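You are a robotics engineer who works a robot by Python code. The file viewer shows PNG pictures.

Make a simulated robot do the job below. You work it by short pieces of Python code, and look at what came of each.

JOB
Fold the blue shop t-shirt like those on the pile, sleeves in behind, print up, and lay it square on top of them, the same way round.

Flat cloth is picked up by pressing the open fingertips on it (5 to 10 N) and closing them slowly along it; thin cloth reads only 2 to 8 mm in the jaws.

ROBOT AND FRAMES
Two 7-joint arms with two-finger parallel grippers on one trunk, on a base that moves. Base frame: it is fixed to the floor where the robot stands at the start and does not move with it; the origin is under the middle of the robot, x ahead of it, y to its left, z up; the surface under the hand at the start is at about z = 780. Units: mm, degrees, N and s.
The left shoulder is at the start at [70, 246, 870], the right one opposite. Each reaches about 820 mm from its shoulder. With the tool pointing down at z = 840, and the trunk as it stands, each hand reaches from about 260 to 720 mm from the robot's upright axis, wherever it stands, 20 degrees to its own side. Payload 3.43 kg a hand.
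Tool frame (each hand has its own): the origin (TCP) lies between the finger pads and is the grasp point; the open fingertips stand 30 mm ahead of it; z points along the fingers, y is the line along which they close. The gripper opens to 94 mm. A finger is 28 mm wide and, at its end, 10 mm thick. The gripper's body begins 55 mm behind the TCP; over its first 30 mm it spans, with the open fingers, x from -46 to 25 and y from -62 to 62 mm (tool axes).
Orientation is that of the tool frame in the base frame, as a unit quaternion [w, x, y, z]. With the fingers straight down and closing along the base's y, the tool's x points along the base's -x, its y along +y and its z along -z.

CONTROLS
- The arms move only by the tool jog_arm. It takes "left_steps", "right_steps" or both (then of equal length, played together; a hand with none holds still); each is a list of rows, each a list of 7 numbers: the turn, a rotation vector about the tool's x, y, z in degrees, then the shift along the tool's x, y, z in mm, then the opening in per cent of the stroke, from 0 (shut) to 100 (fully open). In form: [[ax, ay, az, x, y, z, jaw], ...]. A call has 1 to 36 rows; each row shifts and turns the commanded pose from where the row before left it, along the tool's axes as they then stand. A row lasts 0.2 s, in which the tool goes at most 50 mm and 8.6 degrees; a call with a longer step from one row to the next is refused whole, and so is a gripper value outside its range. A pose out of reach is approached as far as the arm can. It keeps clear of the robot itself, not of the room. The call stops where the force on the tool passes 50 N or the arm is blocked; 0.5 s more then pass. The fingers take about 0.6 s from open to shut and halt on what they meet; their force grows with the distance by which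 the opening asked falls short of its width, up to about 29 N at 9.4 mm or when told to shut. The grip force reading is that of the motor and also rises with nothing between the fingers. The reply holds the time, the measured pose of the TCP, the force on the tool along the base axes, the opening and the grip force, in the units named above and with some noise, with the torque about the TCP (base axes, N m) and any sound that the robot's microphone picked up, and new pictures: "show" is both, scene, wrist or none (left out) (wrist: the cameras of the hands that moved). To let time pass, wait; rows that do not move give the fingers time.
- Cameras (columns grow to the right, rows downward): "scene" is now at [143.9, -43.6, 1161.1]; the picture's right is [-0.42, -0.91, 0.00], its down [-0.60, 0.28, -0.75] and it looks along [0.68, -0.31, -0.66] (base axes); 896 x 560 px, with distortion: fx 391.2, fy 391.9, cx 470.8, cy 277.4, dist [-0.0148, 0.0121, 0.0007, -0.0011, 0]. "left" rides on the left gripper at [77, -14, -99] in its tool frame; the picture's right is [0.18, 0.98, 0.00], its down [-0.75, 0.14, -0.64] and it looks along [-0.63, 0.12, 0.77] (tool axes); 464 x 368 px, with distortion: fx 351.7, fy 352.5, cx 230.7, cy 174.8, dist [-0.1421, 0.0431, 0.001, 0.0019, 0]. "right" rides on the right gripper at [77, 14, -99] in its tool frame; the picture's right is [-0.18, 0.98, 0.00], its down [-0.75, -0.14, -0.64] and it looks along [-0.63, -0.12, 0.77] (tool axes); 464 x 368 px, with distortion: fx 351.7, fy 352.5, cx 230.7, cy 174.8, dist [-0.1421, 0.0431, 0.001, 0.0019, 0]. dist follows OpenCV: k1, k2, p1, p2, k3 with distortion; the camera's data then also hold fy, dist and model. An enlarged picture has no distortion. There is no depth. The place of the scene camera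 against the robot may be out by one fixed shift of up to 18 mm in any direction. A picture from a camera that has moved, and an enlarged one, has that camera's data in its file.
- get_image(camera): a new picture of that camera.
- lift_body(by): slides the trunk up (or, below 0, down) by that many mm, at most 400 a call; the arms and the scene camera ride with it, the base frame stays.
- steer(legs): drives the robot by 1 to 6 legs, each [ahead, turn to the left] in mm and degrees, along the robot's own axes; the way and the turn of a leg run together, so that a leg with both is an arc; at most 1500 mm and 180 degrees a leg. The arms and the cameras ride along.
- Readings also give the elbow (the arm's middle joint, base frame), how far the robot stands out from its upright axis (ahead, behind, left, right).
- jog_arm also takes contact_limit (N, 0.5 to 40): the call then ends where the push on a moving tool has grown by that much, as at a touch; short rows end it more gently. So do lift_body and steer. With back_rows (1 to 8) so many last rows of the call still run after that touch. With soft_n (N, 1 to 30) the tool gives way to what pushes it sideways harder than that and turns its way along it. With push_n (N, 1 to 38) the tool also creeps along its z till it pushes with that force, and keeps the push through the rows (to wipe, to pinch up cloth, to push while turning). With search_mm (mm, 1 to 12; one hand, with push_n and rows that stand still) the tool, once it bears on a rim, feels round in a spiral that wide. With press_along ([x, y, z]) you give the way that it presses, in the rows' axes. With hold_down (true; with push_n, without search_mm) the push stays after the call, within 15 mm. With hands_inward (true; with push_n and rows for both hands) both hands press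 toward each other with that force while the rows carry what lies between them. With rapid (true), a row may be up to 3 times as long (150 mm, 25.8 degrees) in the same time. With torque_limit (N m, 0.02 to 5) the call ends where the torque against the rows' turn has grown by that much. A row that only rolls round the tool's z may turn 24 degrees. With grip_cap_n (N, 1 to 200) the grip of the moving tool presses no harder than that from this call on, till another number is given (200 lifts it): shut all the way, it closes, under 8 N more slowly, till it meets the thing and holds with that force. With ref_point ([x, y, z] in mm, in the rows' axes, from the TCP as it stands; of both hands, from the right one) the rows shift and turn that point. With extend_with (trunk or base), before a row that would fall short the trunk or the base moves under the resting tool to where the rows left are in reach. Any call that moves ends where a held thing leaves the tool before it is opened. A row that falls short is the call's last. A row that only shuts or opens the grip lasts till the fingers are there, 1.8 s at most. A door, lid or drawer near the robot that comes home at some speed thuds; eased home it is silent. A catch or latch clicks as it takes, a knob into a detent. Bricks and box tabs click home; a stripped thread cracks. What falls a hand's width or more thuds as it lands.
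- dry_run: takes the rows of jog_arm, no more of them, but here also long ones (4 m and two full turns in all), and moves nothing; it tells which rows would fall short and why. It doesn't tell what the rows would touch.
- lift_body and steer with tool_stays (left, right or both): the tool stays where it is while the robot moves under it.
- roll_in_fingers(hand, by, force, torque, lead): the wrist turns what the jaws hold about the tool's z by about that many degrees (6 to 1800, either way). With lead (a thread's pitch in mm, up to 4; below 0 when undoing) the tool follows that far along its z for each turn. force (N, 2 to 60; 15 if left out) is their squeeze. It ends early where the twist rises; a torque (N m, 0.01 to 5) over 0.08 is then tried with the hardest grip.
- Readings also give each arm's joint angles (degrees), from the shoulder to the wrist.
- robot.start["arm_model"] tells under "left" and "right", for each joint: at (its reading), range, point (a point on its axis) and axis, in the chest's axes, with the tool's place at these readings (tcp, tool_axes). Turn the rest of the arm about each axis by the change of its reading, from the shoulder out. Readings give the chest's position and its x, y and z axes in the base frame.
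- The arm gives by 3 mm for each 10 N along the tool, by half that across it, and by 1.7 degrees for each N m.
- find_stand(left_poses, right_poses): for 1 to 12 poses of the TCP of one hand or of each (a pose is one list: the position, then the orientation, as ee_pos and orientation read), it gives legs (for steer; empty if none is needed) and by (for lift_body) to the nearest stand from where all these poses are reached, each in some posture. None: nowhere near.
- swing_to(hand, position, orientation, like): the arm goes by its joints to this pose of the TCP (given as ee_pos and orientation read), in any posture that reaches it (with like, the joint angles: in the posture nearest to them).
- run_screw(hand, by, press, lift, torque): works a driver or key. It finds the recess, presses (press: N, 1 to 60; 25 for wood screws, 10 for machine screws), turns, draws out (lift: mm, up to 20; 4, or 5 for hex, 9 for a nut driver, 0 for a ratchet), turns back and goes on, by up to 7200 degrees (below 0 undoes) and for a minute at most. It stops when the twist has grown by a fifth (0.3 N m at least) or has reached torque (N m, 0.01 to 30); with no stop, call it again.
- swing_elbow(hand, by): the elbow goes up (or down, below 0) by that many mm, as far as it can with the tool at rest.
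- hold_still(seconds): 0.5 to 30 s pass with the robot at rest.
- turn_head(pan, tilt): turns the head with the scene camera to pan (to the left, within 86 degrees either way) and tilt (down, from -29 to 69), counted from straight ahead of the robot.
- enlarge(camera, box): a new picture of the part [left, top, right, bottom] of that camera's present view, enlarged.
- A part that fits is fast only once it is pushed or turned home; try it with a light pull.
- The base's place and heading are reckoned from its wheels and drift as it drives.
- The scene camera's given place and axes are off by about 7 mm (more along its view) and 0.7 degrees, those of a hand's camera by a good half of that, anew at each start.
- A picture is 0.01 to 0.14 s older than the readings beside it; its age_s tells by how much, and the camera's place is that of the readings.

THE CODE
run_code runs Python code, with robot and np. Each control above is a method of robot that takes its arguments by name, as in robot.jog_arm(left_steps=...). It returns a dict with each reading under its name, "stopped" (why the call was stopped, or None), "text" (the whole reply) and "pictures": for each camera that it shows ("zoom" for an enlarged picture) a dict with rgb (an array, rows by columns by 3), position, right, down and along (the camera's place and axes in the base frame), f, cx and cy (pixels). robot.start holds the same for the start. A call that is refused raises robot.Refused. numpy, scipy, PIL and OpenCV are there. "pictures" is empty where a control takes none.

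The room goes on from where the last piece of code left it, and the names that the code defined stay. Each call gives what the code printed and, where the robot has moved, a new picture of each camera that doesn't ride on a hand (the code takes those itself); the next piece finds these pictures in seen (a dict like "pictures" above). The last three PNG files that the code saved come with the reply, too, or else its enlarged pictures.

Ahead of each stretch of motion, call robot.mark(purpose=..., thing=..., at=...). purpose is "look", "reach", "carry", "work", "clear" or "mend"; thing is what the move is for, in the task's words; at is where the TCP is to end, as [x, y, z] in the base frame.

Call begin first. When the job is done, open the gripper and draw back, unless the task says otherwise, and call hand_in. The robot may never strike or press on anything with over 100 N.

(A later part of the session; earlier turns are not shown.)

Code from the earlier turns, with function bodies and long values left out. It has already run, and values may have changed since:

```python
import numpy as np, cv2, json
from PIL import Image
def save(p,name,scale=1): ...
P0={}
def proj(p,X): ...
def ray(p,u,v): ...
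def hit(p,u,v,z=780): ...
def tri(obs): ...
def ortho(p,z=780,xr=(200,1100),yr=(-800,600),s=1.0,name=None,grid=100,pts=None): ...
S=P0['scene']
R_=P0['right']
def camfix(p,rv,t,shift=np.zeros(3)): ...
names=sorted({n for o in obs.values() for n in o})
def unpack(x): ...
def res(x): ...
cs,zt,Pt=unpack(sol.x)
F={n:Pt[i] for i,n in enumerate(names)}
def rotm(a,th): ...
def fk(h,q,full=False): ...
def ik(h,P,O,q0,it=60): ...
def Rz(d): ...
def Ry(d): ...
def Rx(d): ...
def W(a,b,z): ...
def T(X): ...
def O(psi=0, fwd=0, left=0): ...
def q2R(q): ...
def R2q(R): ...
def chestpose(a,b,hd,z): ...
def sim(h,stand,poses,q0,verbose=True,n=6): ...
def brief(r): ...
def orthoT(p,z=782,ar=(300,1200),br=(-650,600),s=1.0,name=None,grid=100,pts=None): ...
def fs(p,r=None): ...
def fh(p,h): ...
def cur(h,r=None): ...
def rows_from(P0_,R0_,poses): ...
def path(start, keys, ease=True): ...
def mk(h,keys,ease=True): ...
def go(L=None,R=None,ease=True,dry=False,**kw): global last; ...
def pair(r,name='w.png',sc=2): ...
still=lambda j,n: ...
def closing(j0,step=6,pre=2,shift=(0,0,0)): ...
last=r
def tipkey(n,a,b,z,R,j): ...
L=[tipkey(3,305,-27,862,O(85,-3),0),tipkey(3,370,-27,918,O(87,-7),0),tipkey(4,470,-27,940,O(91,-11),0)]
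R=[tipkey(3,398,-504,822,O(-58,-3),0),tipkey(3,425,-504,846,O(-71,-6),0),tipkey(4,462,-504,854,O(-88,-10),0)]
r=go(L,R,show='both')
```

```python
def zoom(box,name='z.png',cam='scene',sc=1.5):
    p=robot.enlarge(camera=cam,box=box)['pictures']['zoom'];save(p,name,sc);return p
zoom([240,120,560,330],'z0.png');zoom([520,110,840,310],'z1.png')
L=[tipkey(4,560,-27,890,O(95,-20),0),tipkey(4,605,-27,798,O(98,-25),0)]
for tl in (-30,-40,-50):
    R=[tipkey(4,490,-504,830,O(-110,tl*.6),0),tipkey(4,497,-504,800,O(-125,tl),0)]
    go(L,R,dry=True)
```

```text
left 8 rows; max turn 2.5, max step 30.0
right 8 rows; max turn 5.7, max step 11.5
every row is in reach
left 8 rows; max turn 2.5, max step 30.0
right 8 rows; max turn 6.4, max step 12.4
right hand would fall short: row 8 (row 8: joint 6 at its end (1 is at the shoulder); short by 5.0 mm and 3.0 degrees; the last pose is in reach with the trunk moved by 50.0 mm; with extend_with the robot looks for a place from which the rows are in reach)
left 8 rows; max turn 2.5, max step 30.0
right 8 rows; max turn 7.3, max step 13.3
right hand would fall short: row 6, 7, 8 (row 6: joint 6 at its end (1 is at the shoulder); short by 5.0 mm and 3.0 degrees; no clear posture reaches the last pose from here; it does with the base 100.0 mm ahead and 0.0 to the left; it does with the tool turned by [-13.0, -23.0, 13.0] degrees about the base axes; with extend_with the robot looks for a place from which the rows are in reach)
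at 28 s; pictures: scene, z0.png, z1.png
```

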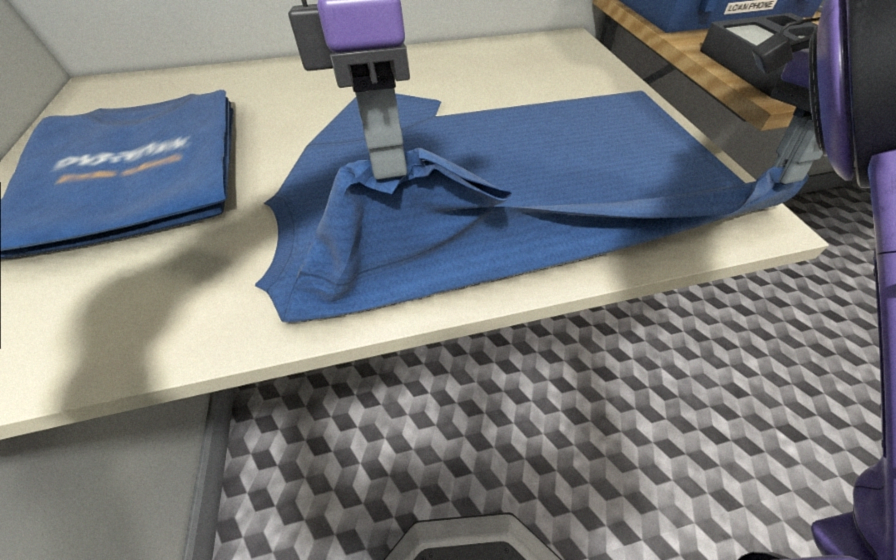

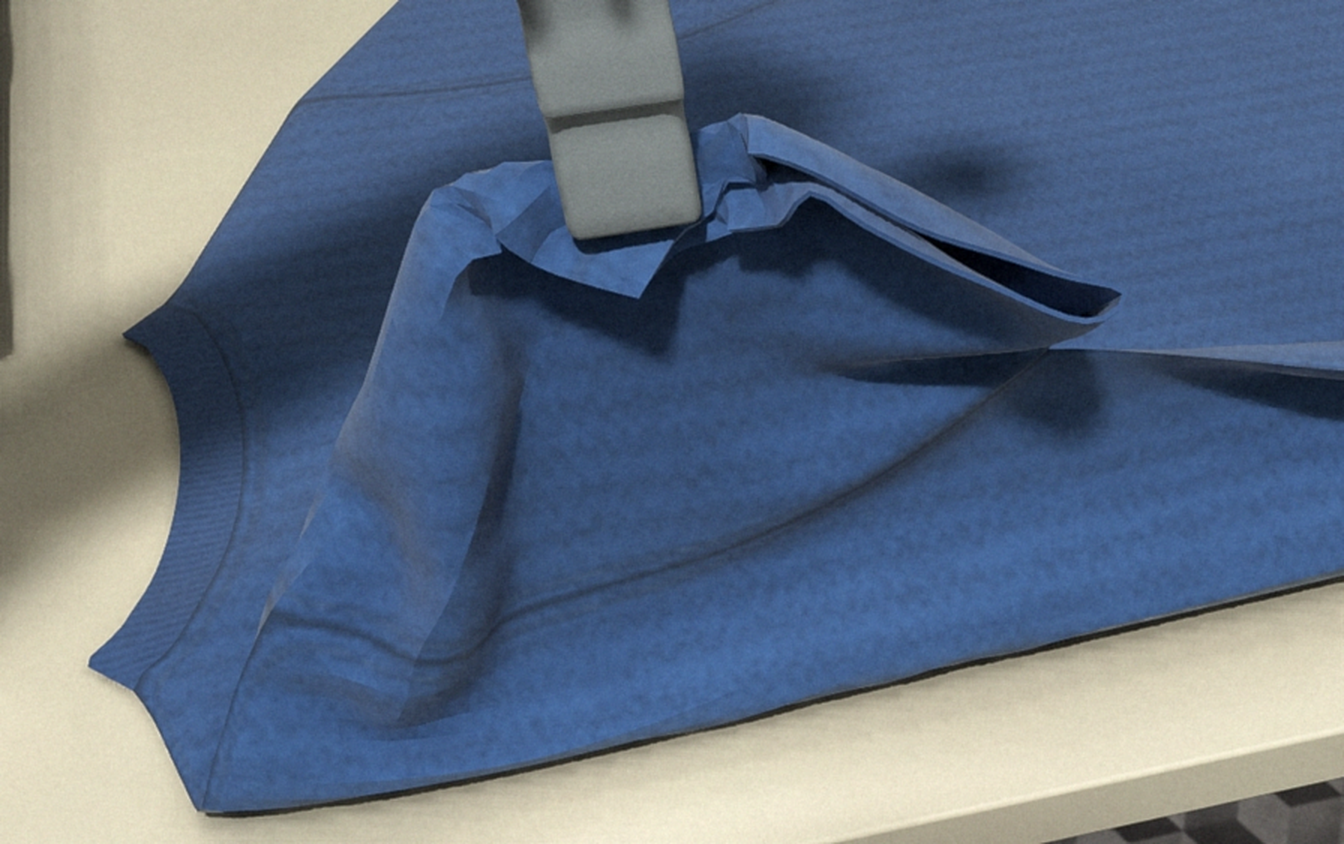

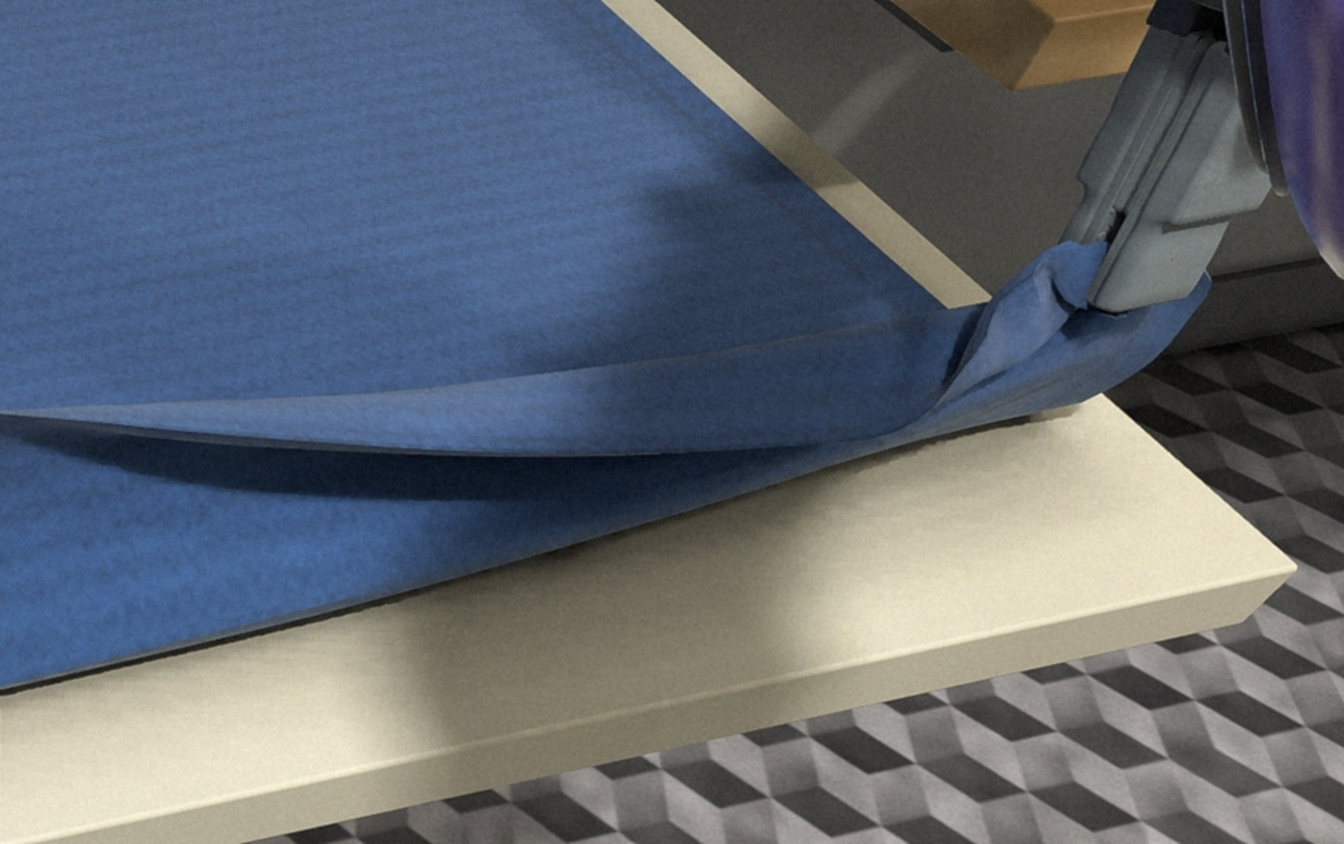

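```python
L=[tipkey(4,560,-27,885,O(95,-20),0),tipkey(5,605,-27,798,O(98,-25),0)]
R=[tipkey(4,490,-502,830,O(-110,-22),0),tipkey(5,499,-500,800,O(-125,-33),0)]
r=go(L,R,show='both');pair(r)
orthoT(fs(r['pictures']['scene']),name='o.png',ar=(300,1100),pts=[T(F[n])-np.array([196,0,0]) for n in names if not n.startswith('tab')]);
zoom([480,110,840,330],'z1.png');
```

```text
left 9 rows; max turn 2.5, max step 31.9
right 9 rows; max turn 6.1, max step 12.5
t 30.7 stopped None
left T [616.1 -27.8 824.7] z [-0.43 -0.   -0.91] y [-0.9  -0.14  0.42] F [1.0, -0.5, 0.3] w 3.4 g 29.3 q [111.0, -1.0, 55.0, 34.0, 91.0, 142.0, -97.0] elb [418. 158. 978.]
right T [ 515.8 -499.7  825.2] z [-0.54 -0.01 -0.84] y [ 0.69 -0.57 -0.44] F [-1.9, -0.8, -0.4] w 3.8 g 28.7 q [116.0, 1.0, -39.0, 39.0, 72.0, -144.0, 145.0] elb [ 332. -324.  996.]
base T [39. -0.] -9.1 chest [40.2, -5.2, 890.5] out [710.0, 270.0, 310.0, 460.0]
["left joints allow a turn about the tool's z of: [70.0, -270.0]", "right joints allow a turn about the tool's z of: [30.0, -350.0]"]
at 31 s; pictures: scene, w.png, o.png, z1.png
```

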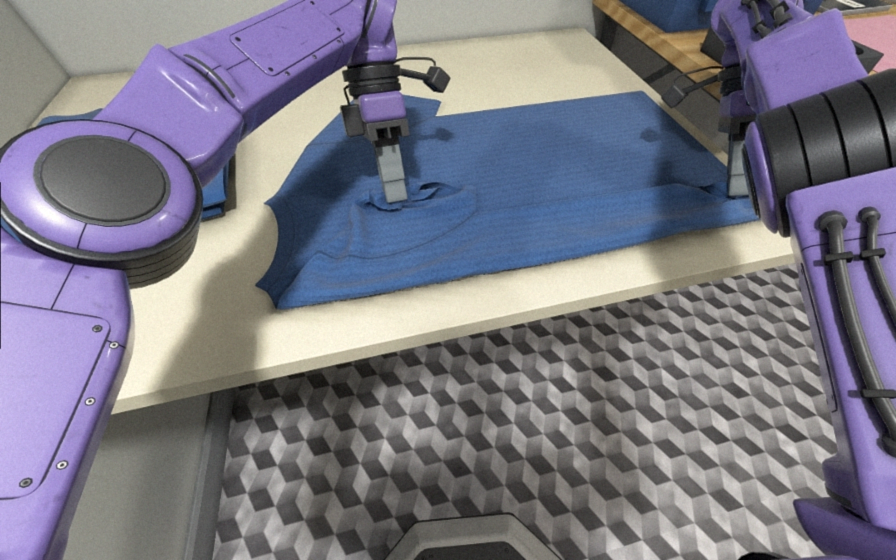

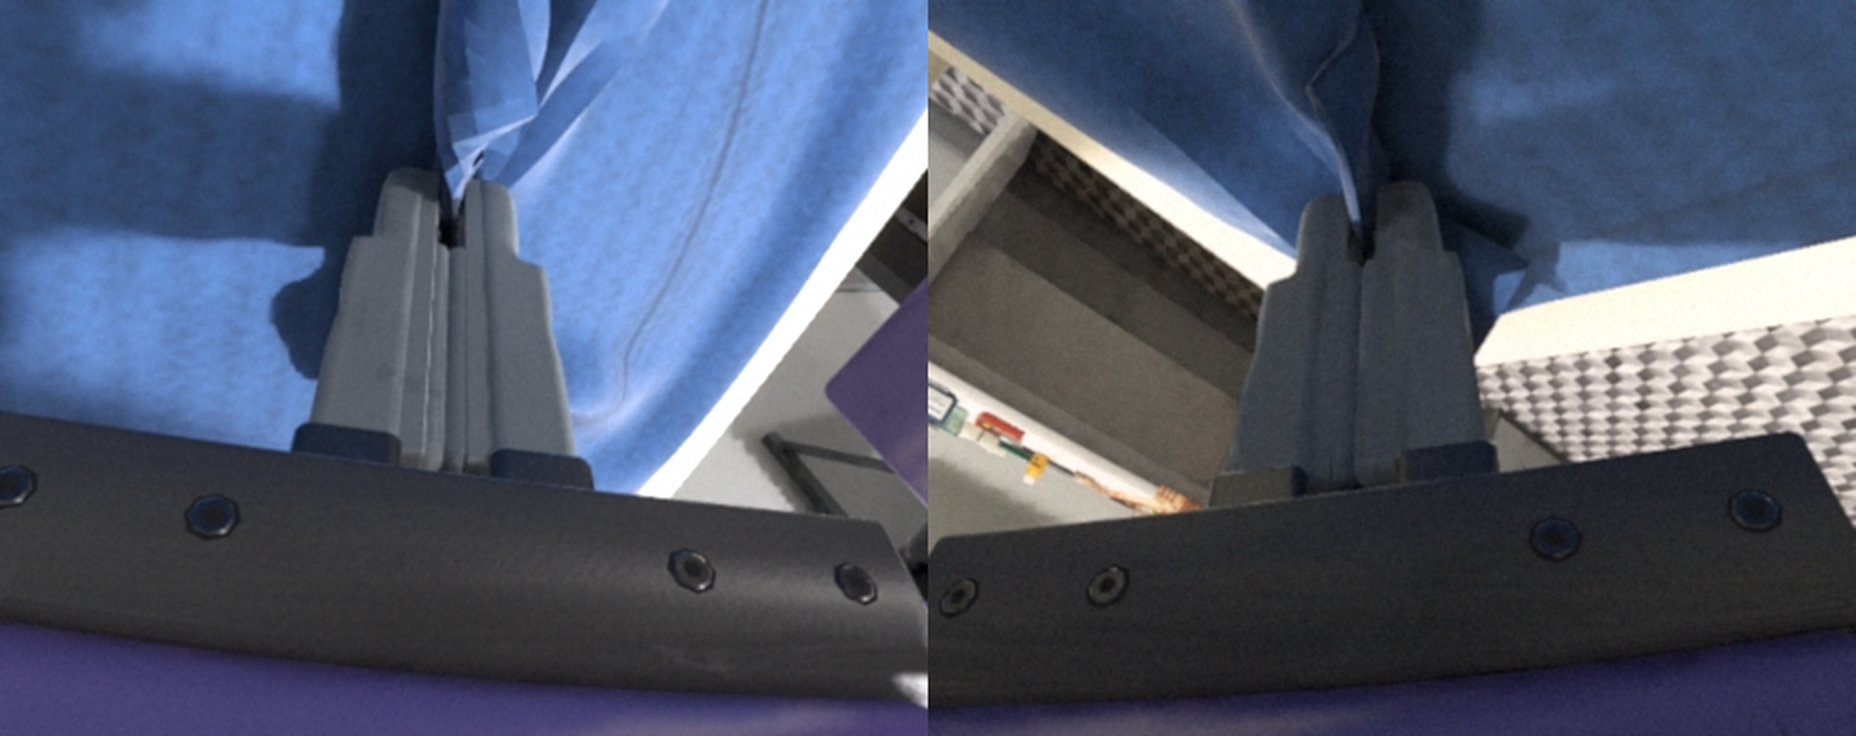

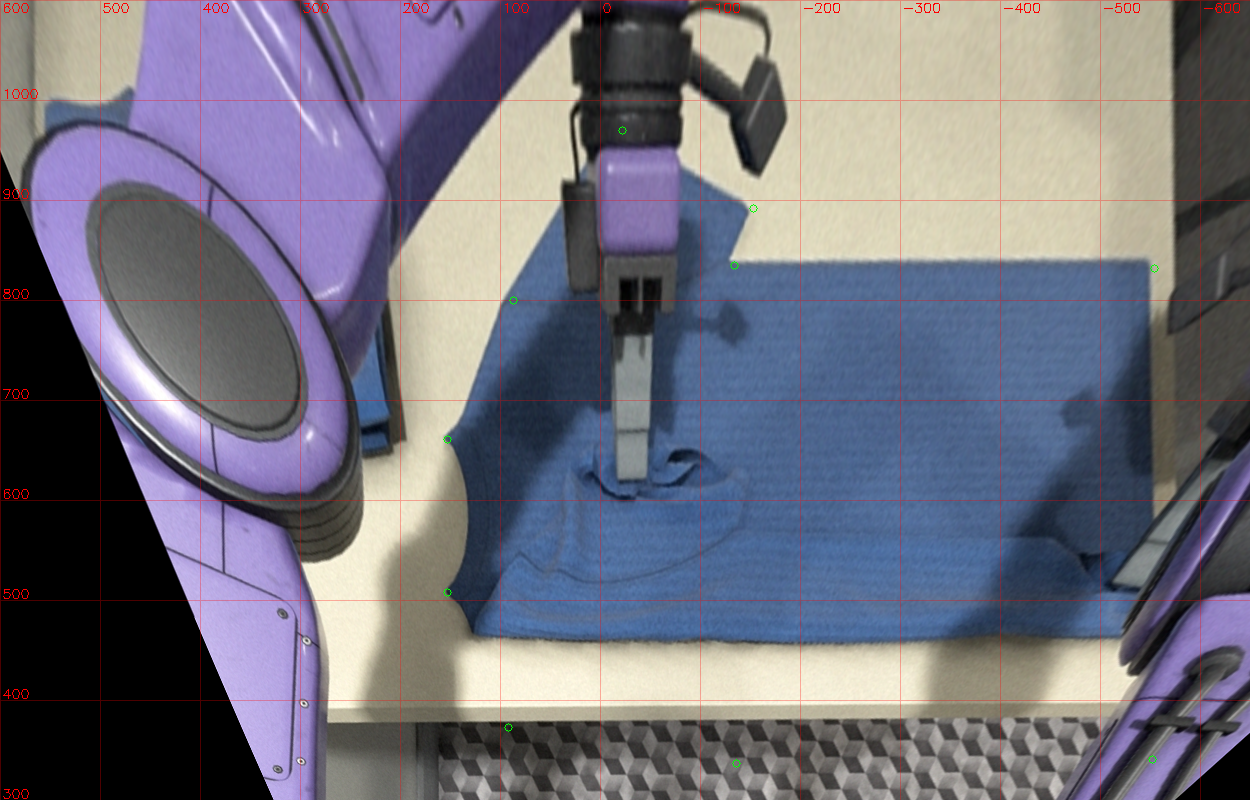

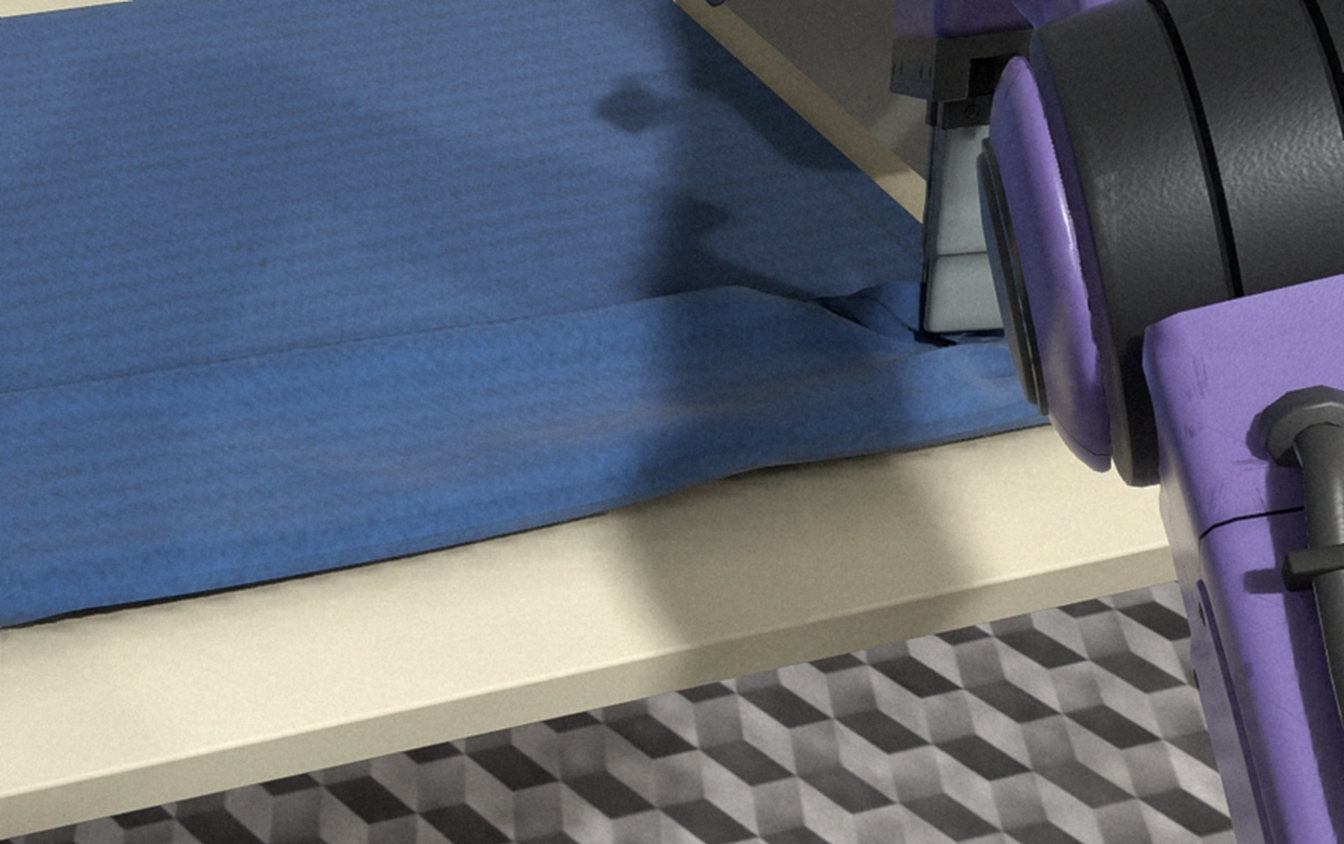

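```python
robot.mark(purpose='clear',thing='near side of the blue t-shirt',at=W(690,-20,880).round(0).tolist())
L=[tipkey(2,607,-27,801,O(98,-24),25),tipkey(5,670,-25,800,O(96,-5),35),tipkey(3,700,-15,850,O(92,5),45)]
R=[tipkey(2,501,-501,803,O(-125,-32),25),tipkey(5,548,-532,801,O(-120,-10),35),tipkey(3,570,-525,850,O(-100,0),45)]
r=go(L,R,show='both');pair(r)
orthoT(fs(r['pictures']['scene']),name='o.png',ar=(300,1100),pts=[T(F[n])-np.array([196,0,0]) for n in names if not n.startswith('tab')]);
```

```text
left 10 rows; max turn 3.8, max step 24.6
right 10 rows; max turn 7.4, max step 23.6
t 33.4 stopped None
left T [698.6 -14.7 879.5] z [ 0.09  0.   -1.  ] y [-1.   -0.03 -0.09] F [0.5, 0.1, 0.2] w 42.2 g 0.0 q [117.0, 2.0, 61.0, 35.0, 86.0, 114.0, -88.0] elb [ 408.  171. 1009.]
right T [ 570.2 -525.5  879.7] z [-0.  0. -1.] y [ 0.98 -0.18 -0.  ] F [-0.1, 0.4, 0.0] w 42.6 g 0.0 q [127.0, 1.0, -45.0, 47.0, 69.0, -110.0, 95.0] elb [ 307. -320. 1047.]
base T [39. -0.] -9.1 chest [40.6, -5.4, 890.0] out [700.0, 270.0, 310.0, 490.0]
["left joints allow a turn about the tool's z of: [80.0, -260.0]", "right joints allow a turn about the tool's z of: [80.0, -300.0]"]
at 33 s; pictures: scene, w.png, o.png
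```

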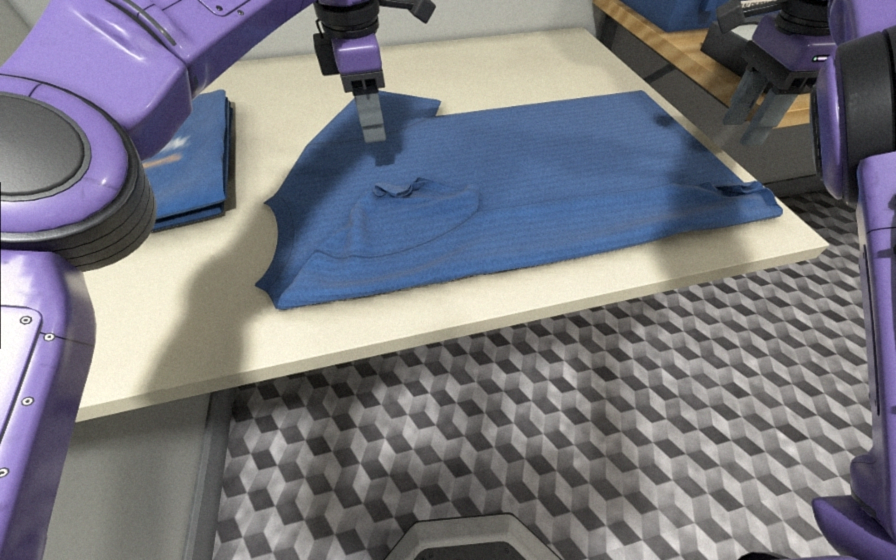

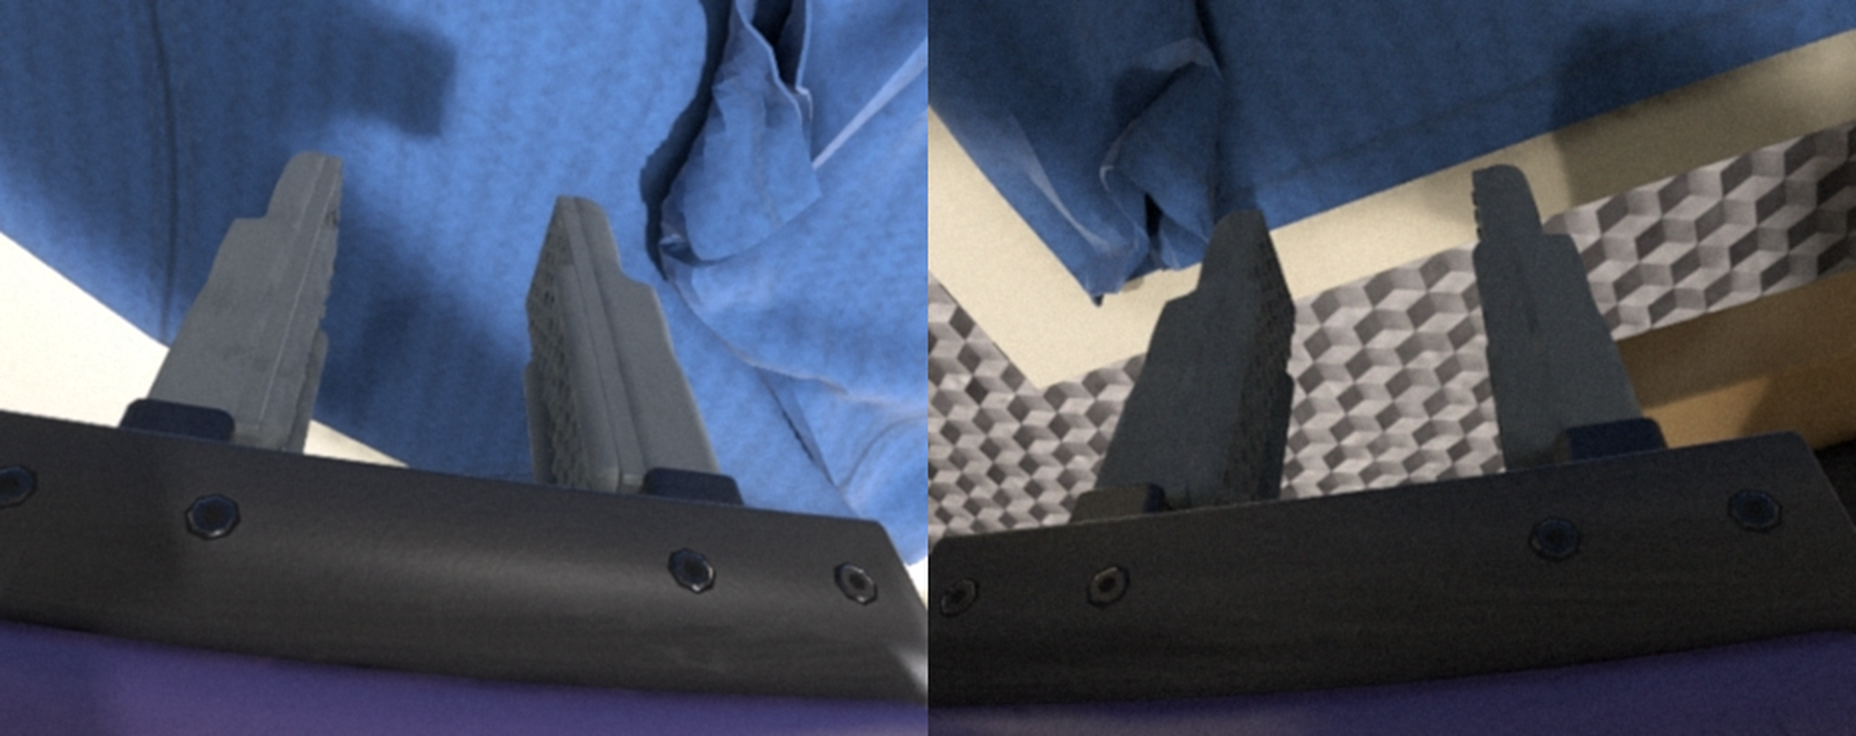

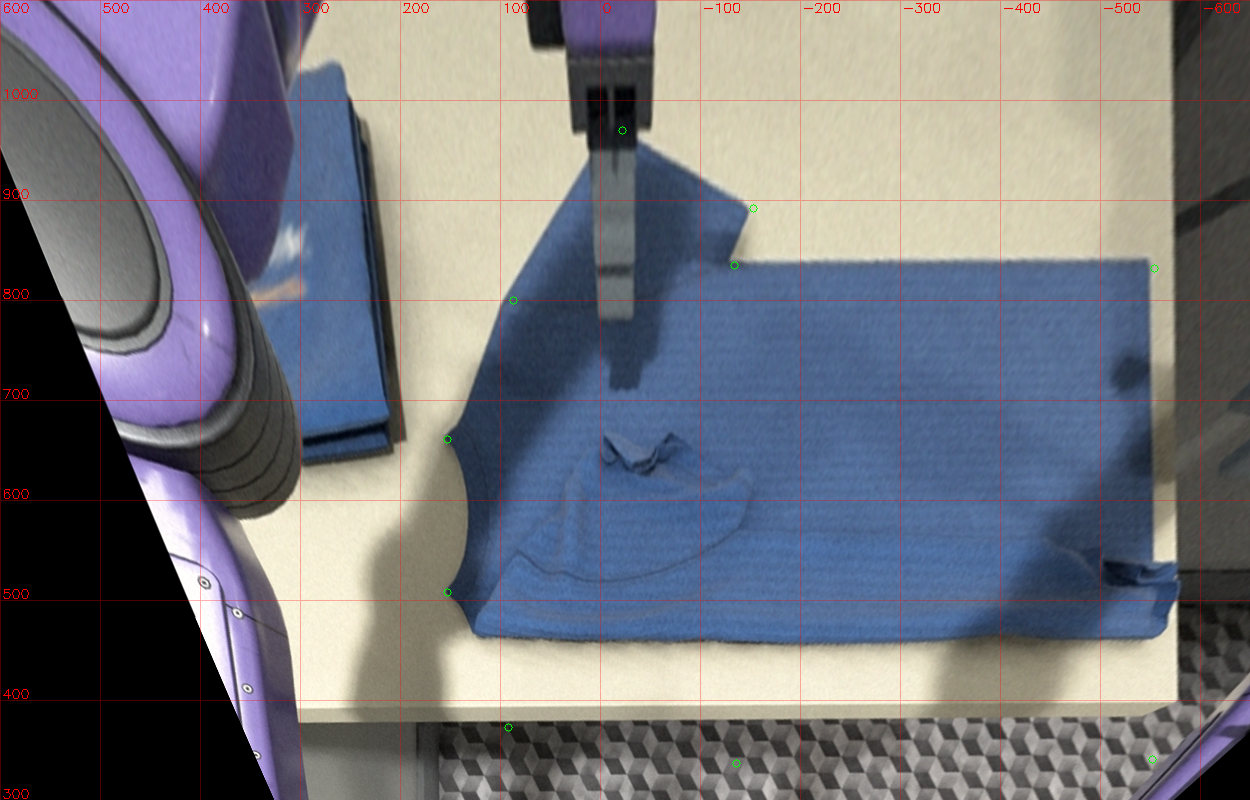

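```python
zoom([280,150,500,290],'z0.png');zoom([660,150,810,245],'z1.png');
p=robot.get_image(camera='right')['pictures']['right'];zoom([0,0,240,190],'z2.png','right');
```

```text
at 33 s; pictures: z0.png, z1.png, z2.png
```

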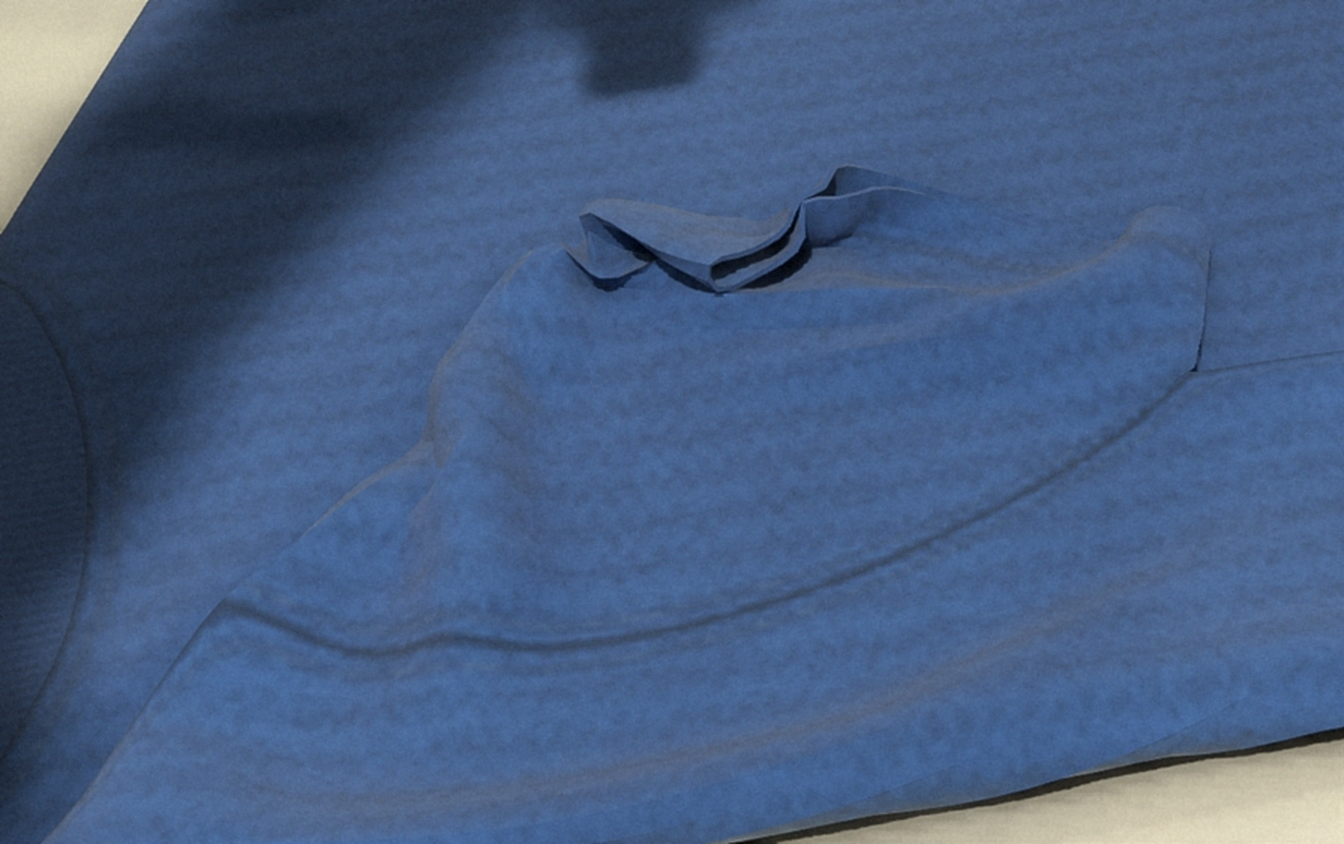

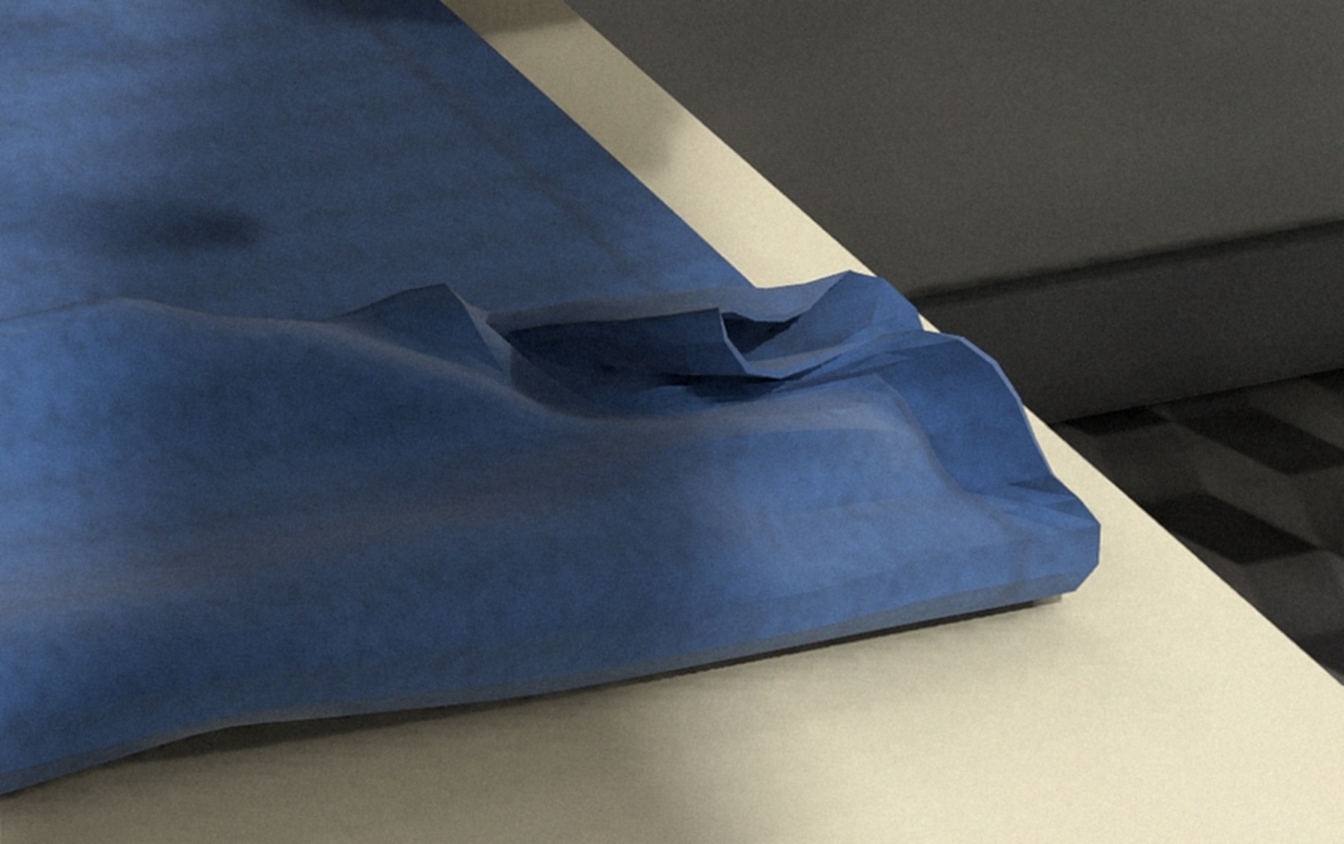

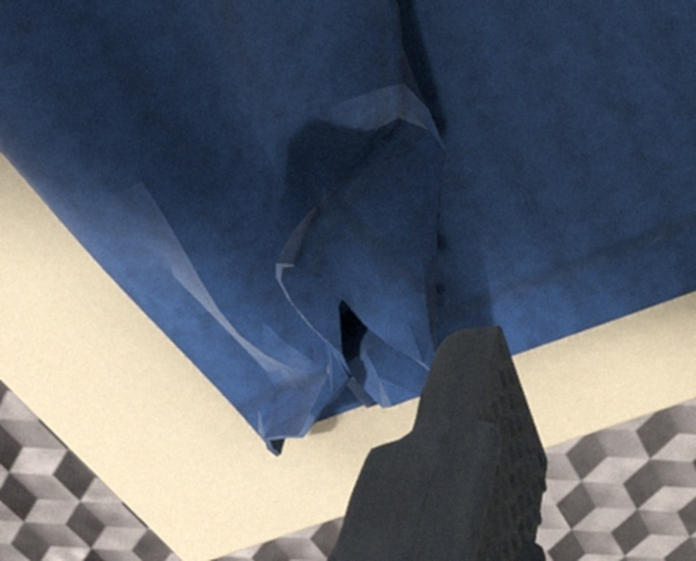

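```python
def handcam(h,P,R):
    s=-1 if h=='left' else 1
    p0=P0[h];Pq,Rq=np.array(robot.start[h+'_ee_pos']),q2R(robot.start[h+'_orientation'])
    q=dict(p0);M=R@Rq.T
    q['position']=P+M@(np.array(p0['position'])-Pq)
    for kk in('right','down','along'): q[kk]=M@np.array(p0[kk])
    return q
c1=handcam('left',W(447.1,-30.4,840.4),O(82));c3=handcam('left',W(276,-27.8,821.7),O(82));c4=handcam('left',W(475.1,-27,969),O(91,-10.6))
X,e=tri([(c1,872/2,112/2),(c3,722/2,98/2),(c4,683/2,76/2)]);print('column foot',Rz(9.1)@(T(X)-np.array([39,0,0])),np.round(e))
X,e=tri([(c1,855/2,190/2),(c3,708/2,188/2),(c4,675/2,135/2)]);print('base corner',Rz(9.1)@(T(X)-np.array([39,0,0])),np.round(e))
c5=handcam('left',W(616.1,-27.8,824.7),O(98,-25))
X,e=tri([(c4,740/2,305/2),(c5,826/2,388/2)]);print('chest low corner',Rz(9.1)@(T(X)-np.array([39,0,0])),np.round(e))
# shelf corner
X,e=tri([(cs['S'],1394/2,345/2),(cs['R'],90/2,285/2)]);print('shelf corner',T(X),e)
```

```text
column foot [-47.52934973 118.76794508 248.30557059] [3. 2. 2.]
base corner [-41.19447802 184.57655062 306.05090835] [4. 5. 6.]
chest low corner [127.9929614  161.66122649 725.63244402] [1. 1.]
shelf corner [ 573.45712702 -568.57042185  866.28889257] [np.float64(2.4042951179230956), np.float64(2.4042951179230423)]
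at 33 s; pictures: none, as the robot has not moved
```

```python
Zs=zoom([570,0,896,200],'z0.png')
save(S,'tmp.png');im=Image.open('tmp.png').crop((520,40,780,220)).resize((1300,900),Image.LANCZOS);im.save('z1.png')
im=Image.fromarray(R_['rgb']).crop((0,110,140,250)).resize((840,840),Image.LANCZOS);im.save('z2.png')
```

```text
at 33 s; pictures: tmp.png, z1.png, z2.png
```

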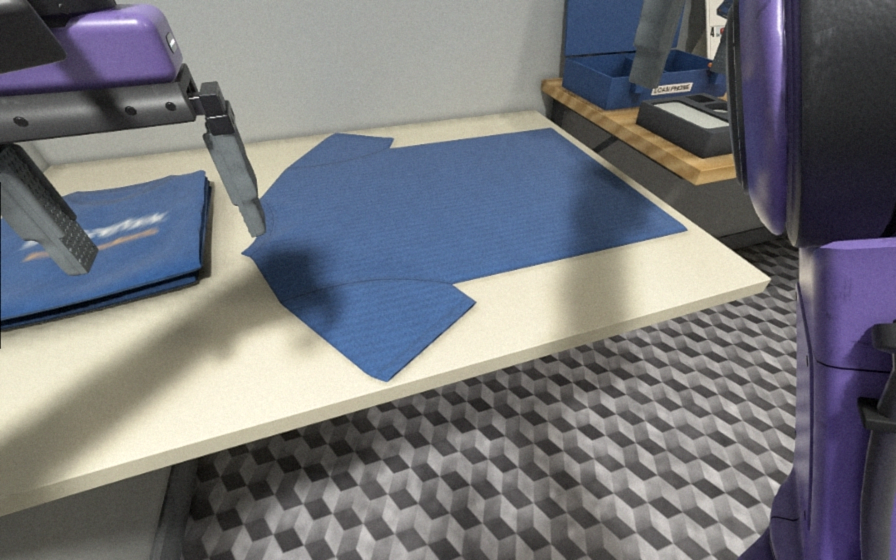

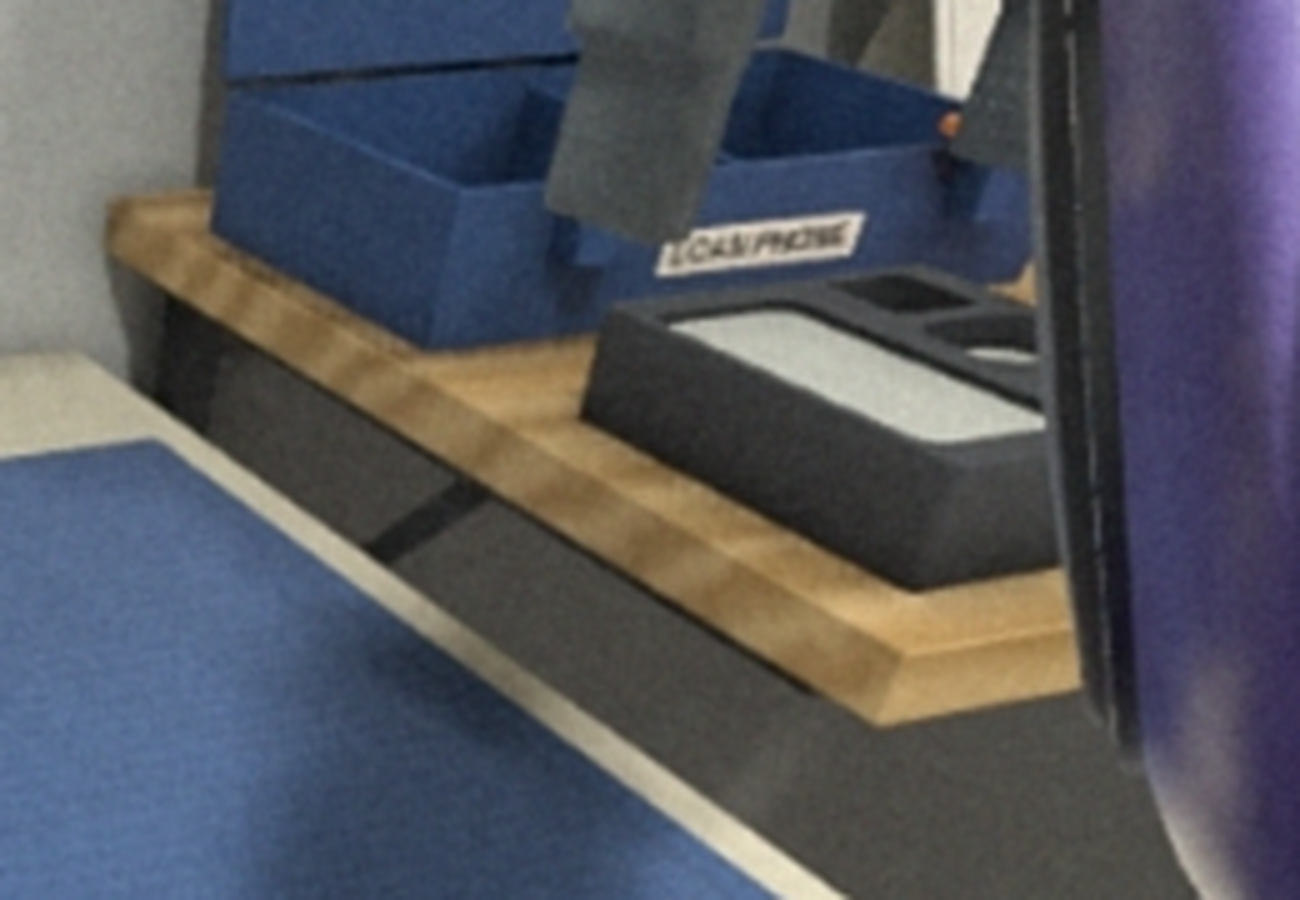

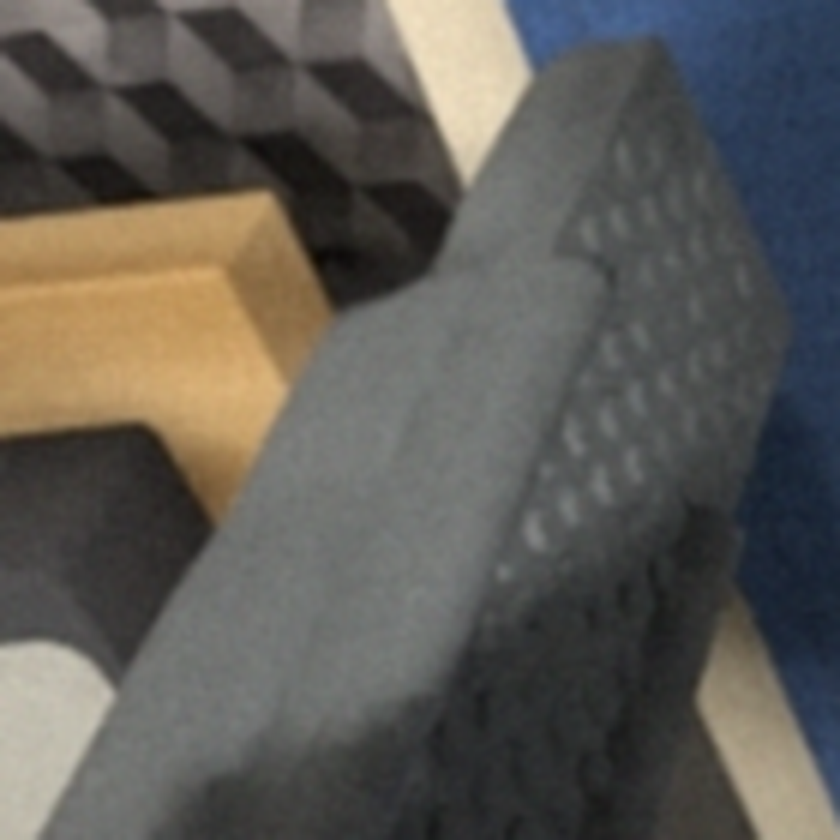

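```python
sp=lambda x,y:(520+x/5-.4,40+y/5-.4);rp=lambda x,y:(x/6-.4,110+y/6-.4)
for n,a,b in (('top',(905,655),(222,268)),('bottom',(880,725),(272,190)),('tray',(915,592),(145,425))):
    X,e=tri([(cs['S'],*sp(*a)),(cs['R'],*rp(*b))]);print(n,T(X).round(0),np.round(e,1))
zsh=T(tri([(cs['S'],*sp(905,655)),(cs['R'],*rp(222,268))])[0])[2]
for n,a in (('far corner',(115,200)),('box near',(425,348)),('box far',(212,235)),('tray far',(582,415))):
    print(n,T(hit(cs['S'],*sp(*a),zsh)).round(0))
print('box top',[T(hit(cs['S'],*sp(462,188),z)).round(0) for z in (900,920,940)])
```

```text
top [ 592. -594.  858.] [0.1 0.1]
bottom [ 590. -594.  833.] [0.2 0.2]
tray [ 628. -630.  860.] [0.8 0.8]
far corner [1178. -593.  858.]
box near [ 912. -616.  858.]
box far [1102. -611.  858.]
tray far [ 818. -632.  858.]
box top [array([ 998., -683.,  900.]), array([ 930., -631.,  920.]), array([ 862., -579.,  940.])]
at 33 s; pictures: none, as the robot has not moved
```

```python
def nowstand():
    x,y,hd=last['robot x, y, heading'];c=np.array(last['chest position'],float);return c,Rz(hd)
def emu(seq,show=True):
    # seq: list of (stand,(PL,RL),(PR,RR)) world poses -> dry run in the present stand
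    c0,Rc0=nowstand();out={}
    for i,h in enumerate(('left','right')):
        poses=[]
        for s in seq:
            c,Rc=chestpose(*s[0]);P,R=s[1+i];M=Rc0@Rc.T
            poses.append((c0+M@(P-c),M@R,0))
        out[h+'_steps']=rows_from(*cur(h),poses)
    try: t=robot.dry_run(**out)['text']
    except robot.Refused as e: t='REFUSED '+str(e)
    if show: print(t[:900])
    return t
def tp(a,b,z,R): return (W(a,b,z)-30*R[:,2],R)
def farfold(sA,sB,tl=30,tr=35):
    return [(sA,tp(933,-27,820,O(98)),tp(806,-525,820,O(-135))),(sA,tp(933,-27,782,O(98)),tp(806,-525,782,O(-135))),(sA,tp(911,-32,782,O(98)),tp(790,-509,782,O(-135))),
    (sA,tp(840,-32,910,O(94,8)),tp(765,-509,835,O(-112,8))),(sA,tp(715,-32,955,O(90,15)),tp(720,-509,858,O(-90,15))),
    (sB,tp(715,-32,955,O(90,15)),tp(720,-509,858,O(-90,15))),(sB,tp(610,-32,900,O(86,tl*.7)),tp(685,-509,838,O(-70,tr*.7))),(sB,tp(553,-32,800,O(82,tl)),tp(670,-509,800,O(-55,tr))),(sB,tp(490,-32,795,O(82,tl/3)),tp(630,-535,795,O(-55,tr/3)))]
for sA,sB in (((270,-70,-14,1100),)*2,((250,-60,-18,1080),)*2,((270,-70,-14,1080),(185,-49,-14,1080)),((240,-70,-16,1080),)*2):
    print(sA,sB);emu(farfold(sA,sB))
```

```text
(270, -70, -14, 1100) (270, -70, -14, 1100)
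left hand would fall short: row 7, 8, 9 (row 7: joint 4 at its end (1 is at the shoulder); short by 36.0 mm and 2.0 degrees; the last pose is in reach with the trunk moved by 100.0 mm; with extend_with the robot looks for a place from which the rows are in reach)
(250, -60, -18, 1080) (250, -60, -18, 1080)
left hand would fall short: row 7, 8, 9 (row 7: joint 4 at its end (1 is at the shoulder); short by 29.0 mm and 2.0 degrees; the last pose is in reach with the trunk moved by 100.0 mm; with extend_with the robot looks for a place from which the rows are in reach)
(270, -70, -14, 1080) (185, -49, -14, 1080)
every row is in reach
(240, -70, -16, 1080) (240, -70, -16, 1080)
left hand would fall short: row 7, 8, 9 (row 7: joint 4 at its end (1 is at the shoulder); short by 18.0 mm and 1.0 degrees; the last pose is in reach with the trunk moved by 100.0 mm; with extend_with the robot looks for a place from which the rows are in reach)
at 33 s; pictures: scene
```

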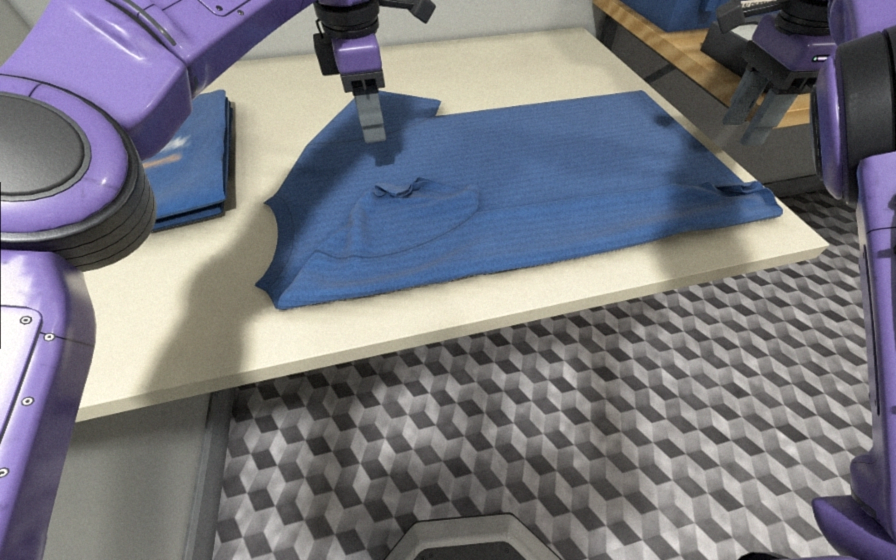

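```python
def half(a,b,z,h0,h1,h2,tl=20):
    s0,s1,s2=(a,b,h0,z),(a,b,h1,z),(a,b,h2,z)
    k=lambda s,bb,zz,t:(s,tp(685,bb,zz,O(0,0,t)),tp(495,bb,zz,O(0,0,t)))
    return [k(s0,-520,830,0),k(s0,-520,785,0),k(s0,-440,920,0),k(s0,-300,1010,0),k(s1,-250,1020,-5),k(s2,-200,1020,-8),k(s2,-50,970,-tl*.7),k(s2,90,805,-tl),k(s2,130,850,0)]
for args in ((185,-49,1080,-68,-30,5),(185,-100,1080,-55,-25,5),(185,-100,1120,-55,-25,10),(150,-100,1100,-55,-25,5),(220,-100,1120,-50,-20,10)):
    print(args);emu(half(*args))
```

```text
(185, -49, 1080, -68, -30, 5)
every row is in reach
(185, -100, 1080, -55, -25, 5)
right hand would fall short: row 8 (row 8: the arm would meet the robot's body; short by 107.0 mm and 3.0 degrees; another posture of the arm reaches the last pose; with extend_with the robot looks for a place from which the rows are in reach)
(185, -100, 1120, -55, -25, 10)
right hand would fall short: row 8 (row 8: the arm would meet the robot's body; short by 53.0 mm and 1.0 degrees; another posture of the arm reaches the last pose; with extend_with the robot looks for a place from which the rows are in reach)
(150, -100, 1100, -55, -25, 5)
right hand would fall short: row 8 (row 8: the arm would meet the robot's body; short by 74.0 mm and 2.0 degrees; another posture of the arm reaches the last pose; with extend_with the robot looks for a place from which the rows are in reach)
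(220, -100, 1120, -50, -20, 10)
right hand would fall short: row 8 (row 8: the arm would meet the robot's body; short by 88.0 mm and 2.0 degrees; another posture of the arm reaches the last pose; with extend_with the robot looks for a place from which the rows are in reach)
at 33 s; pictures: scene
```

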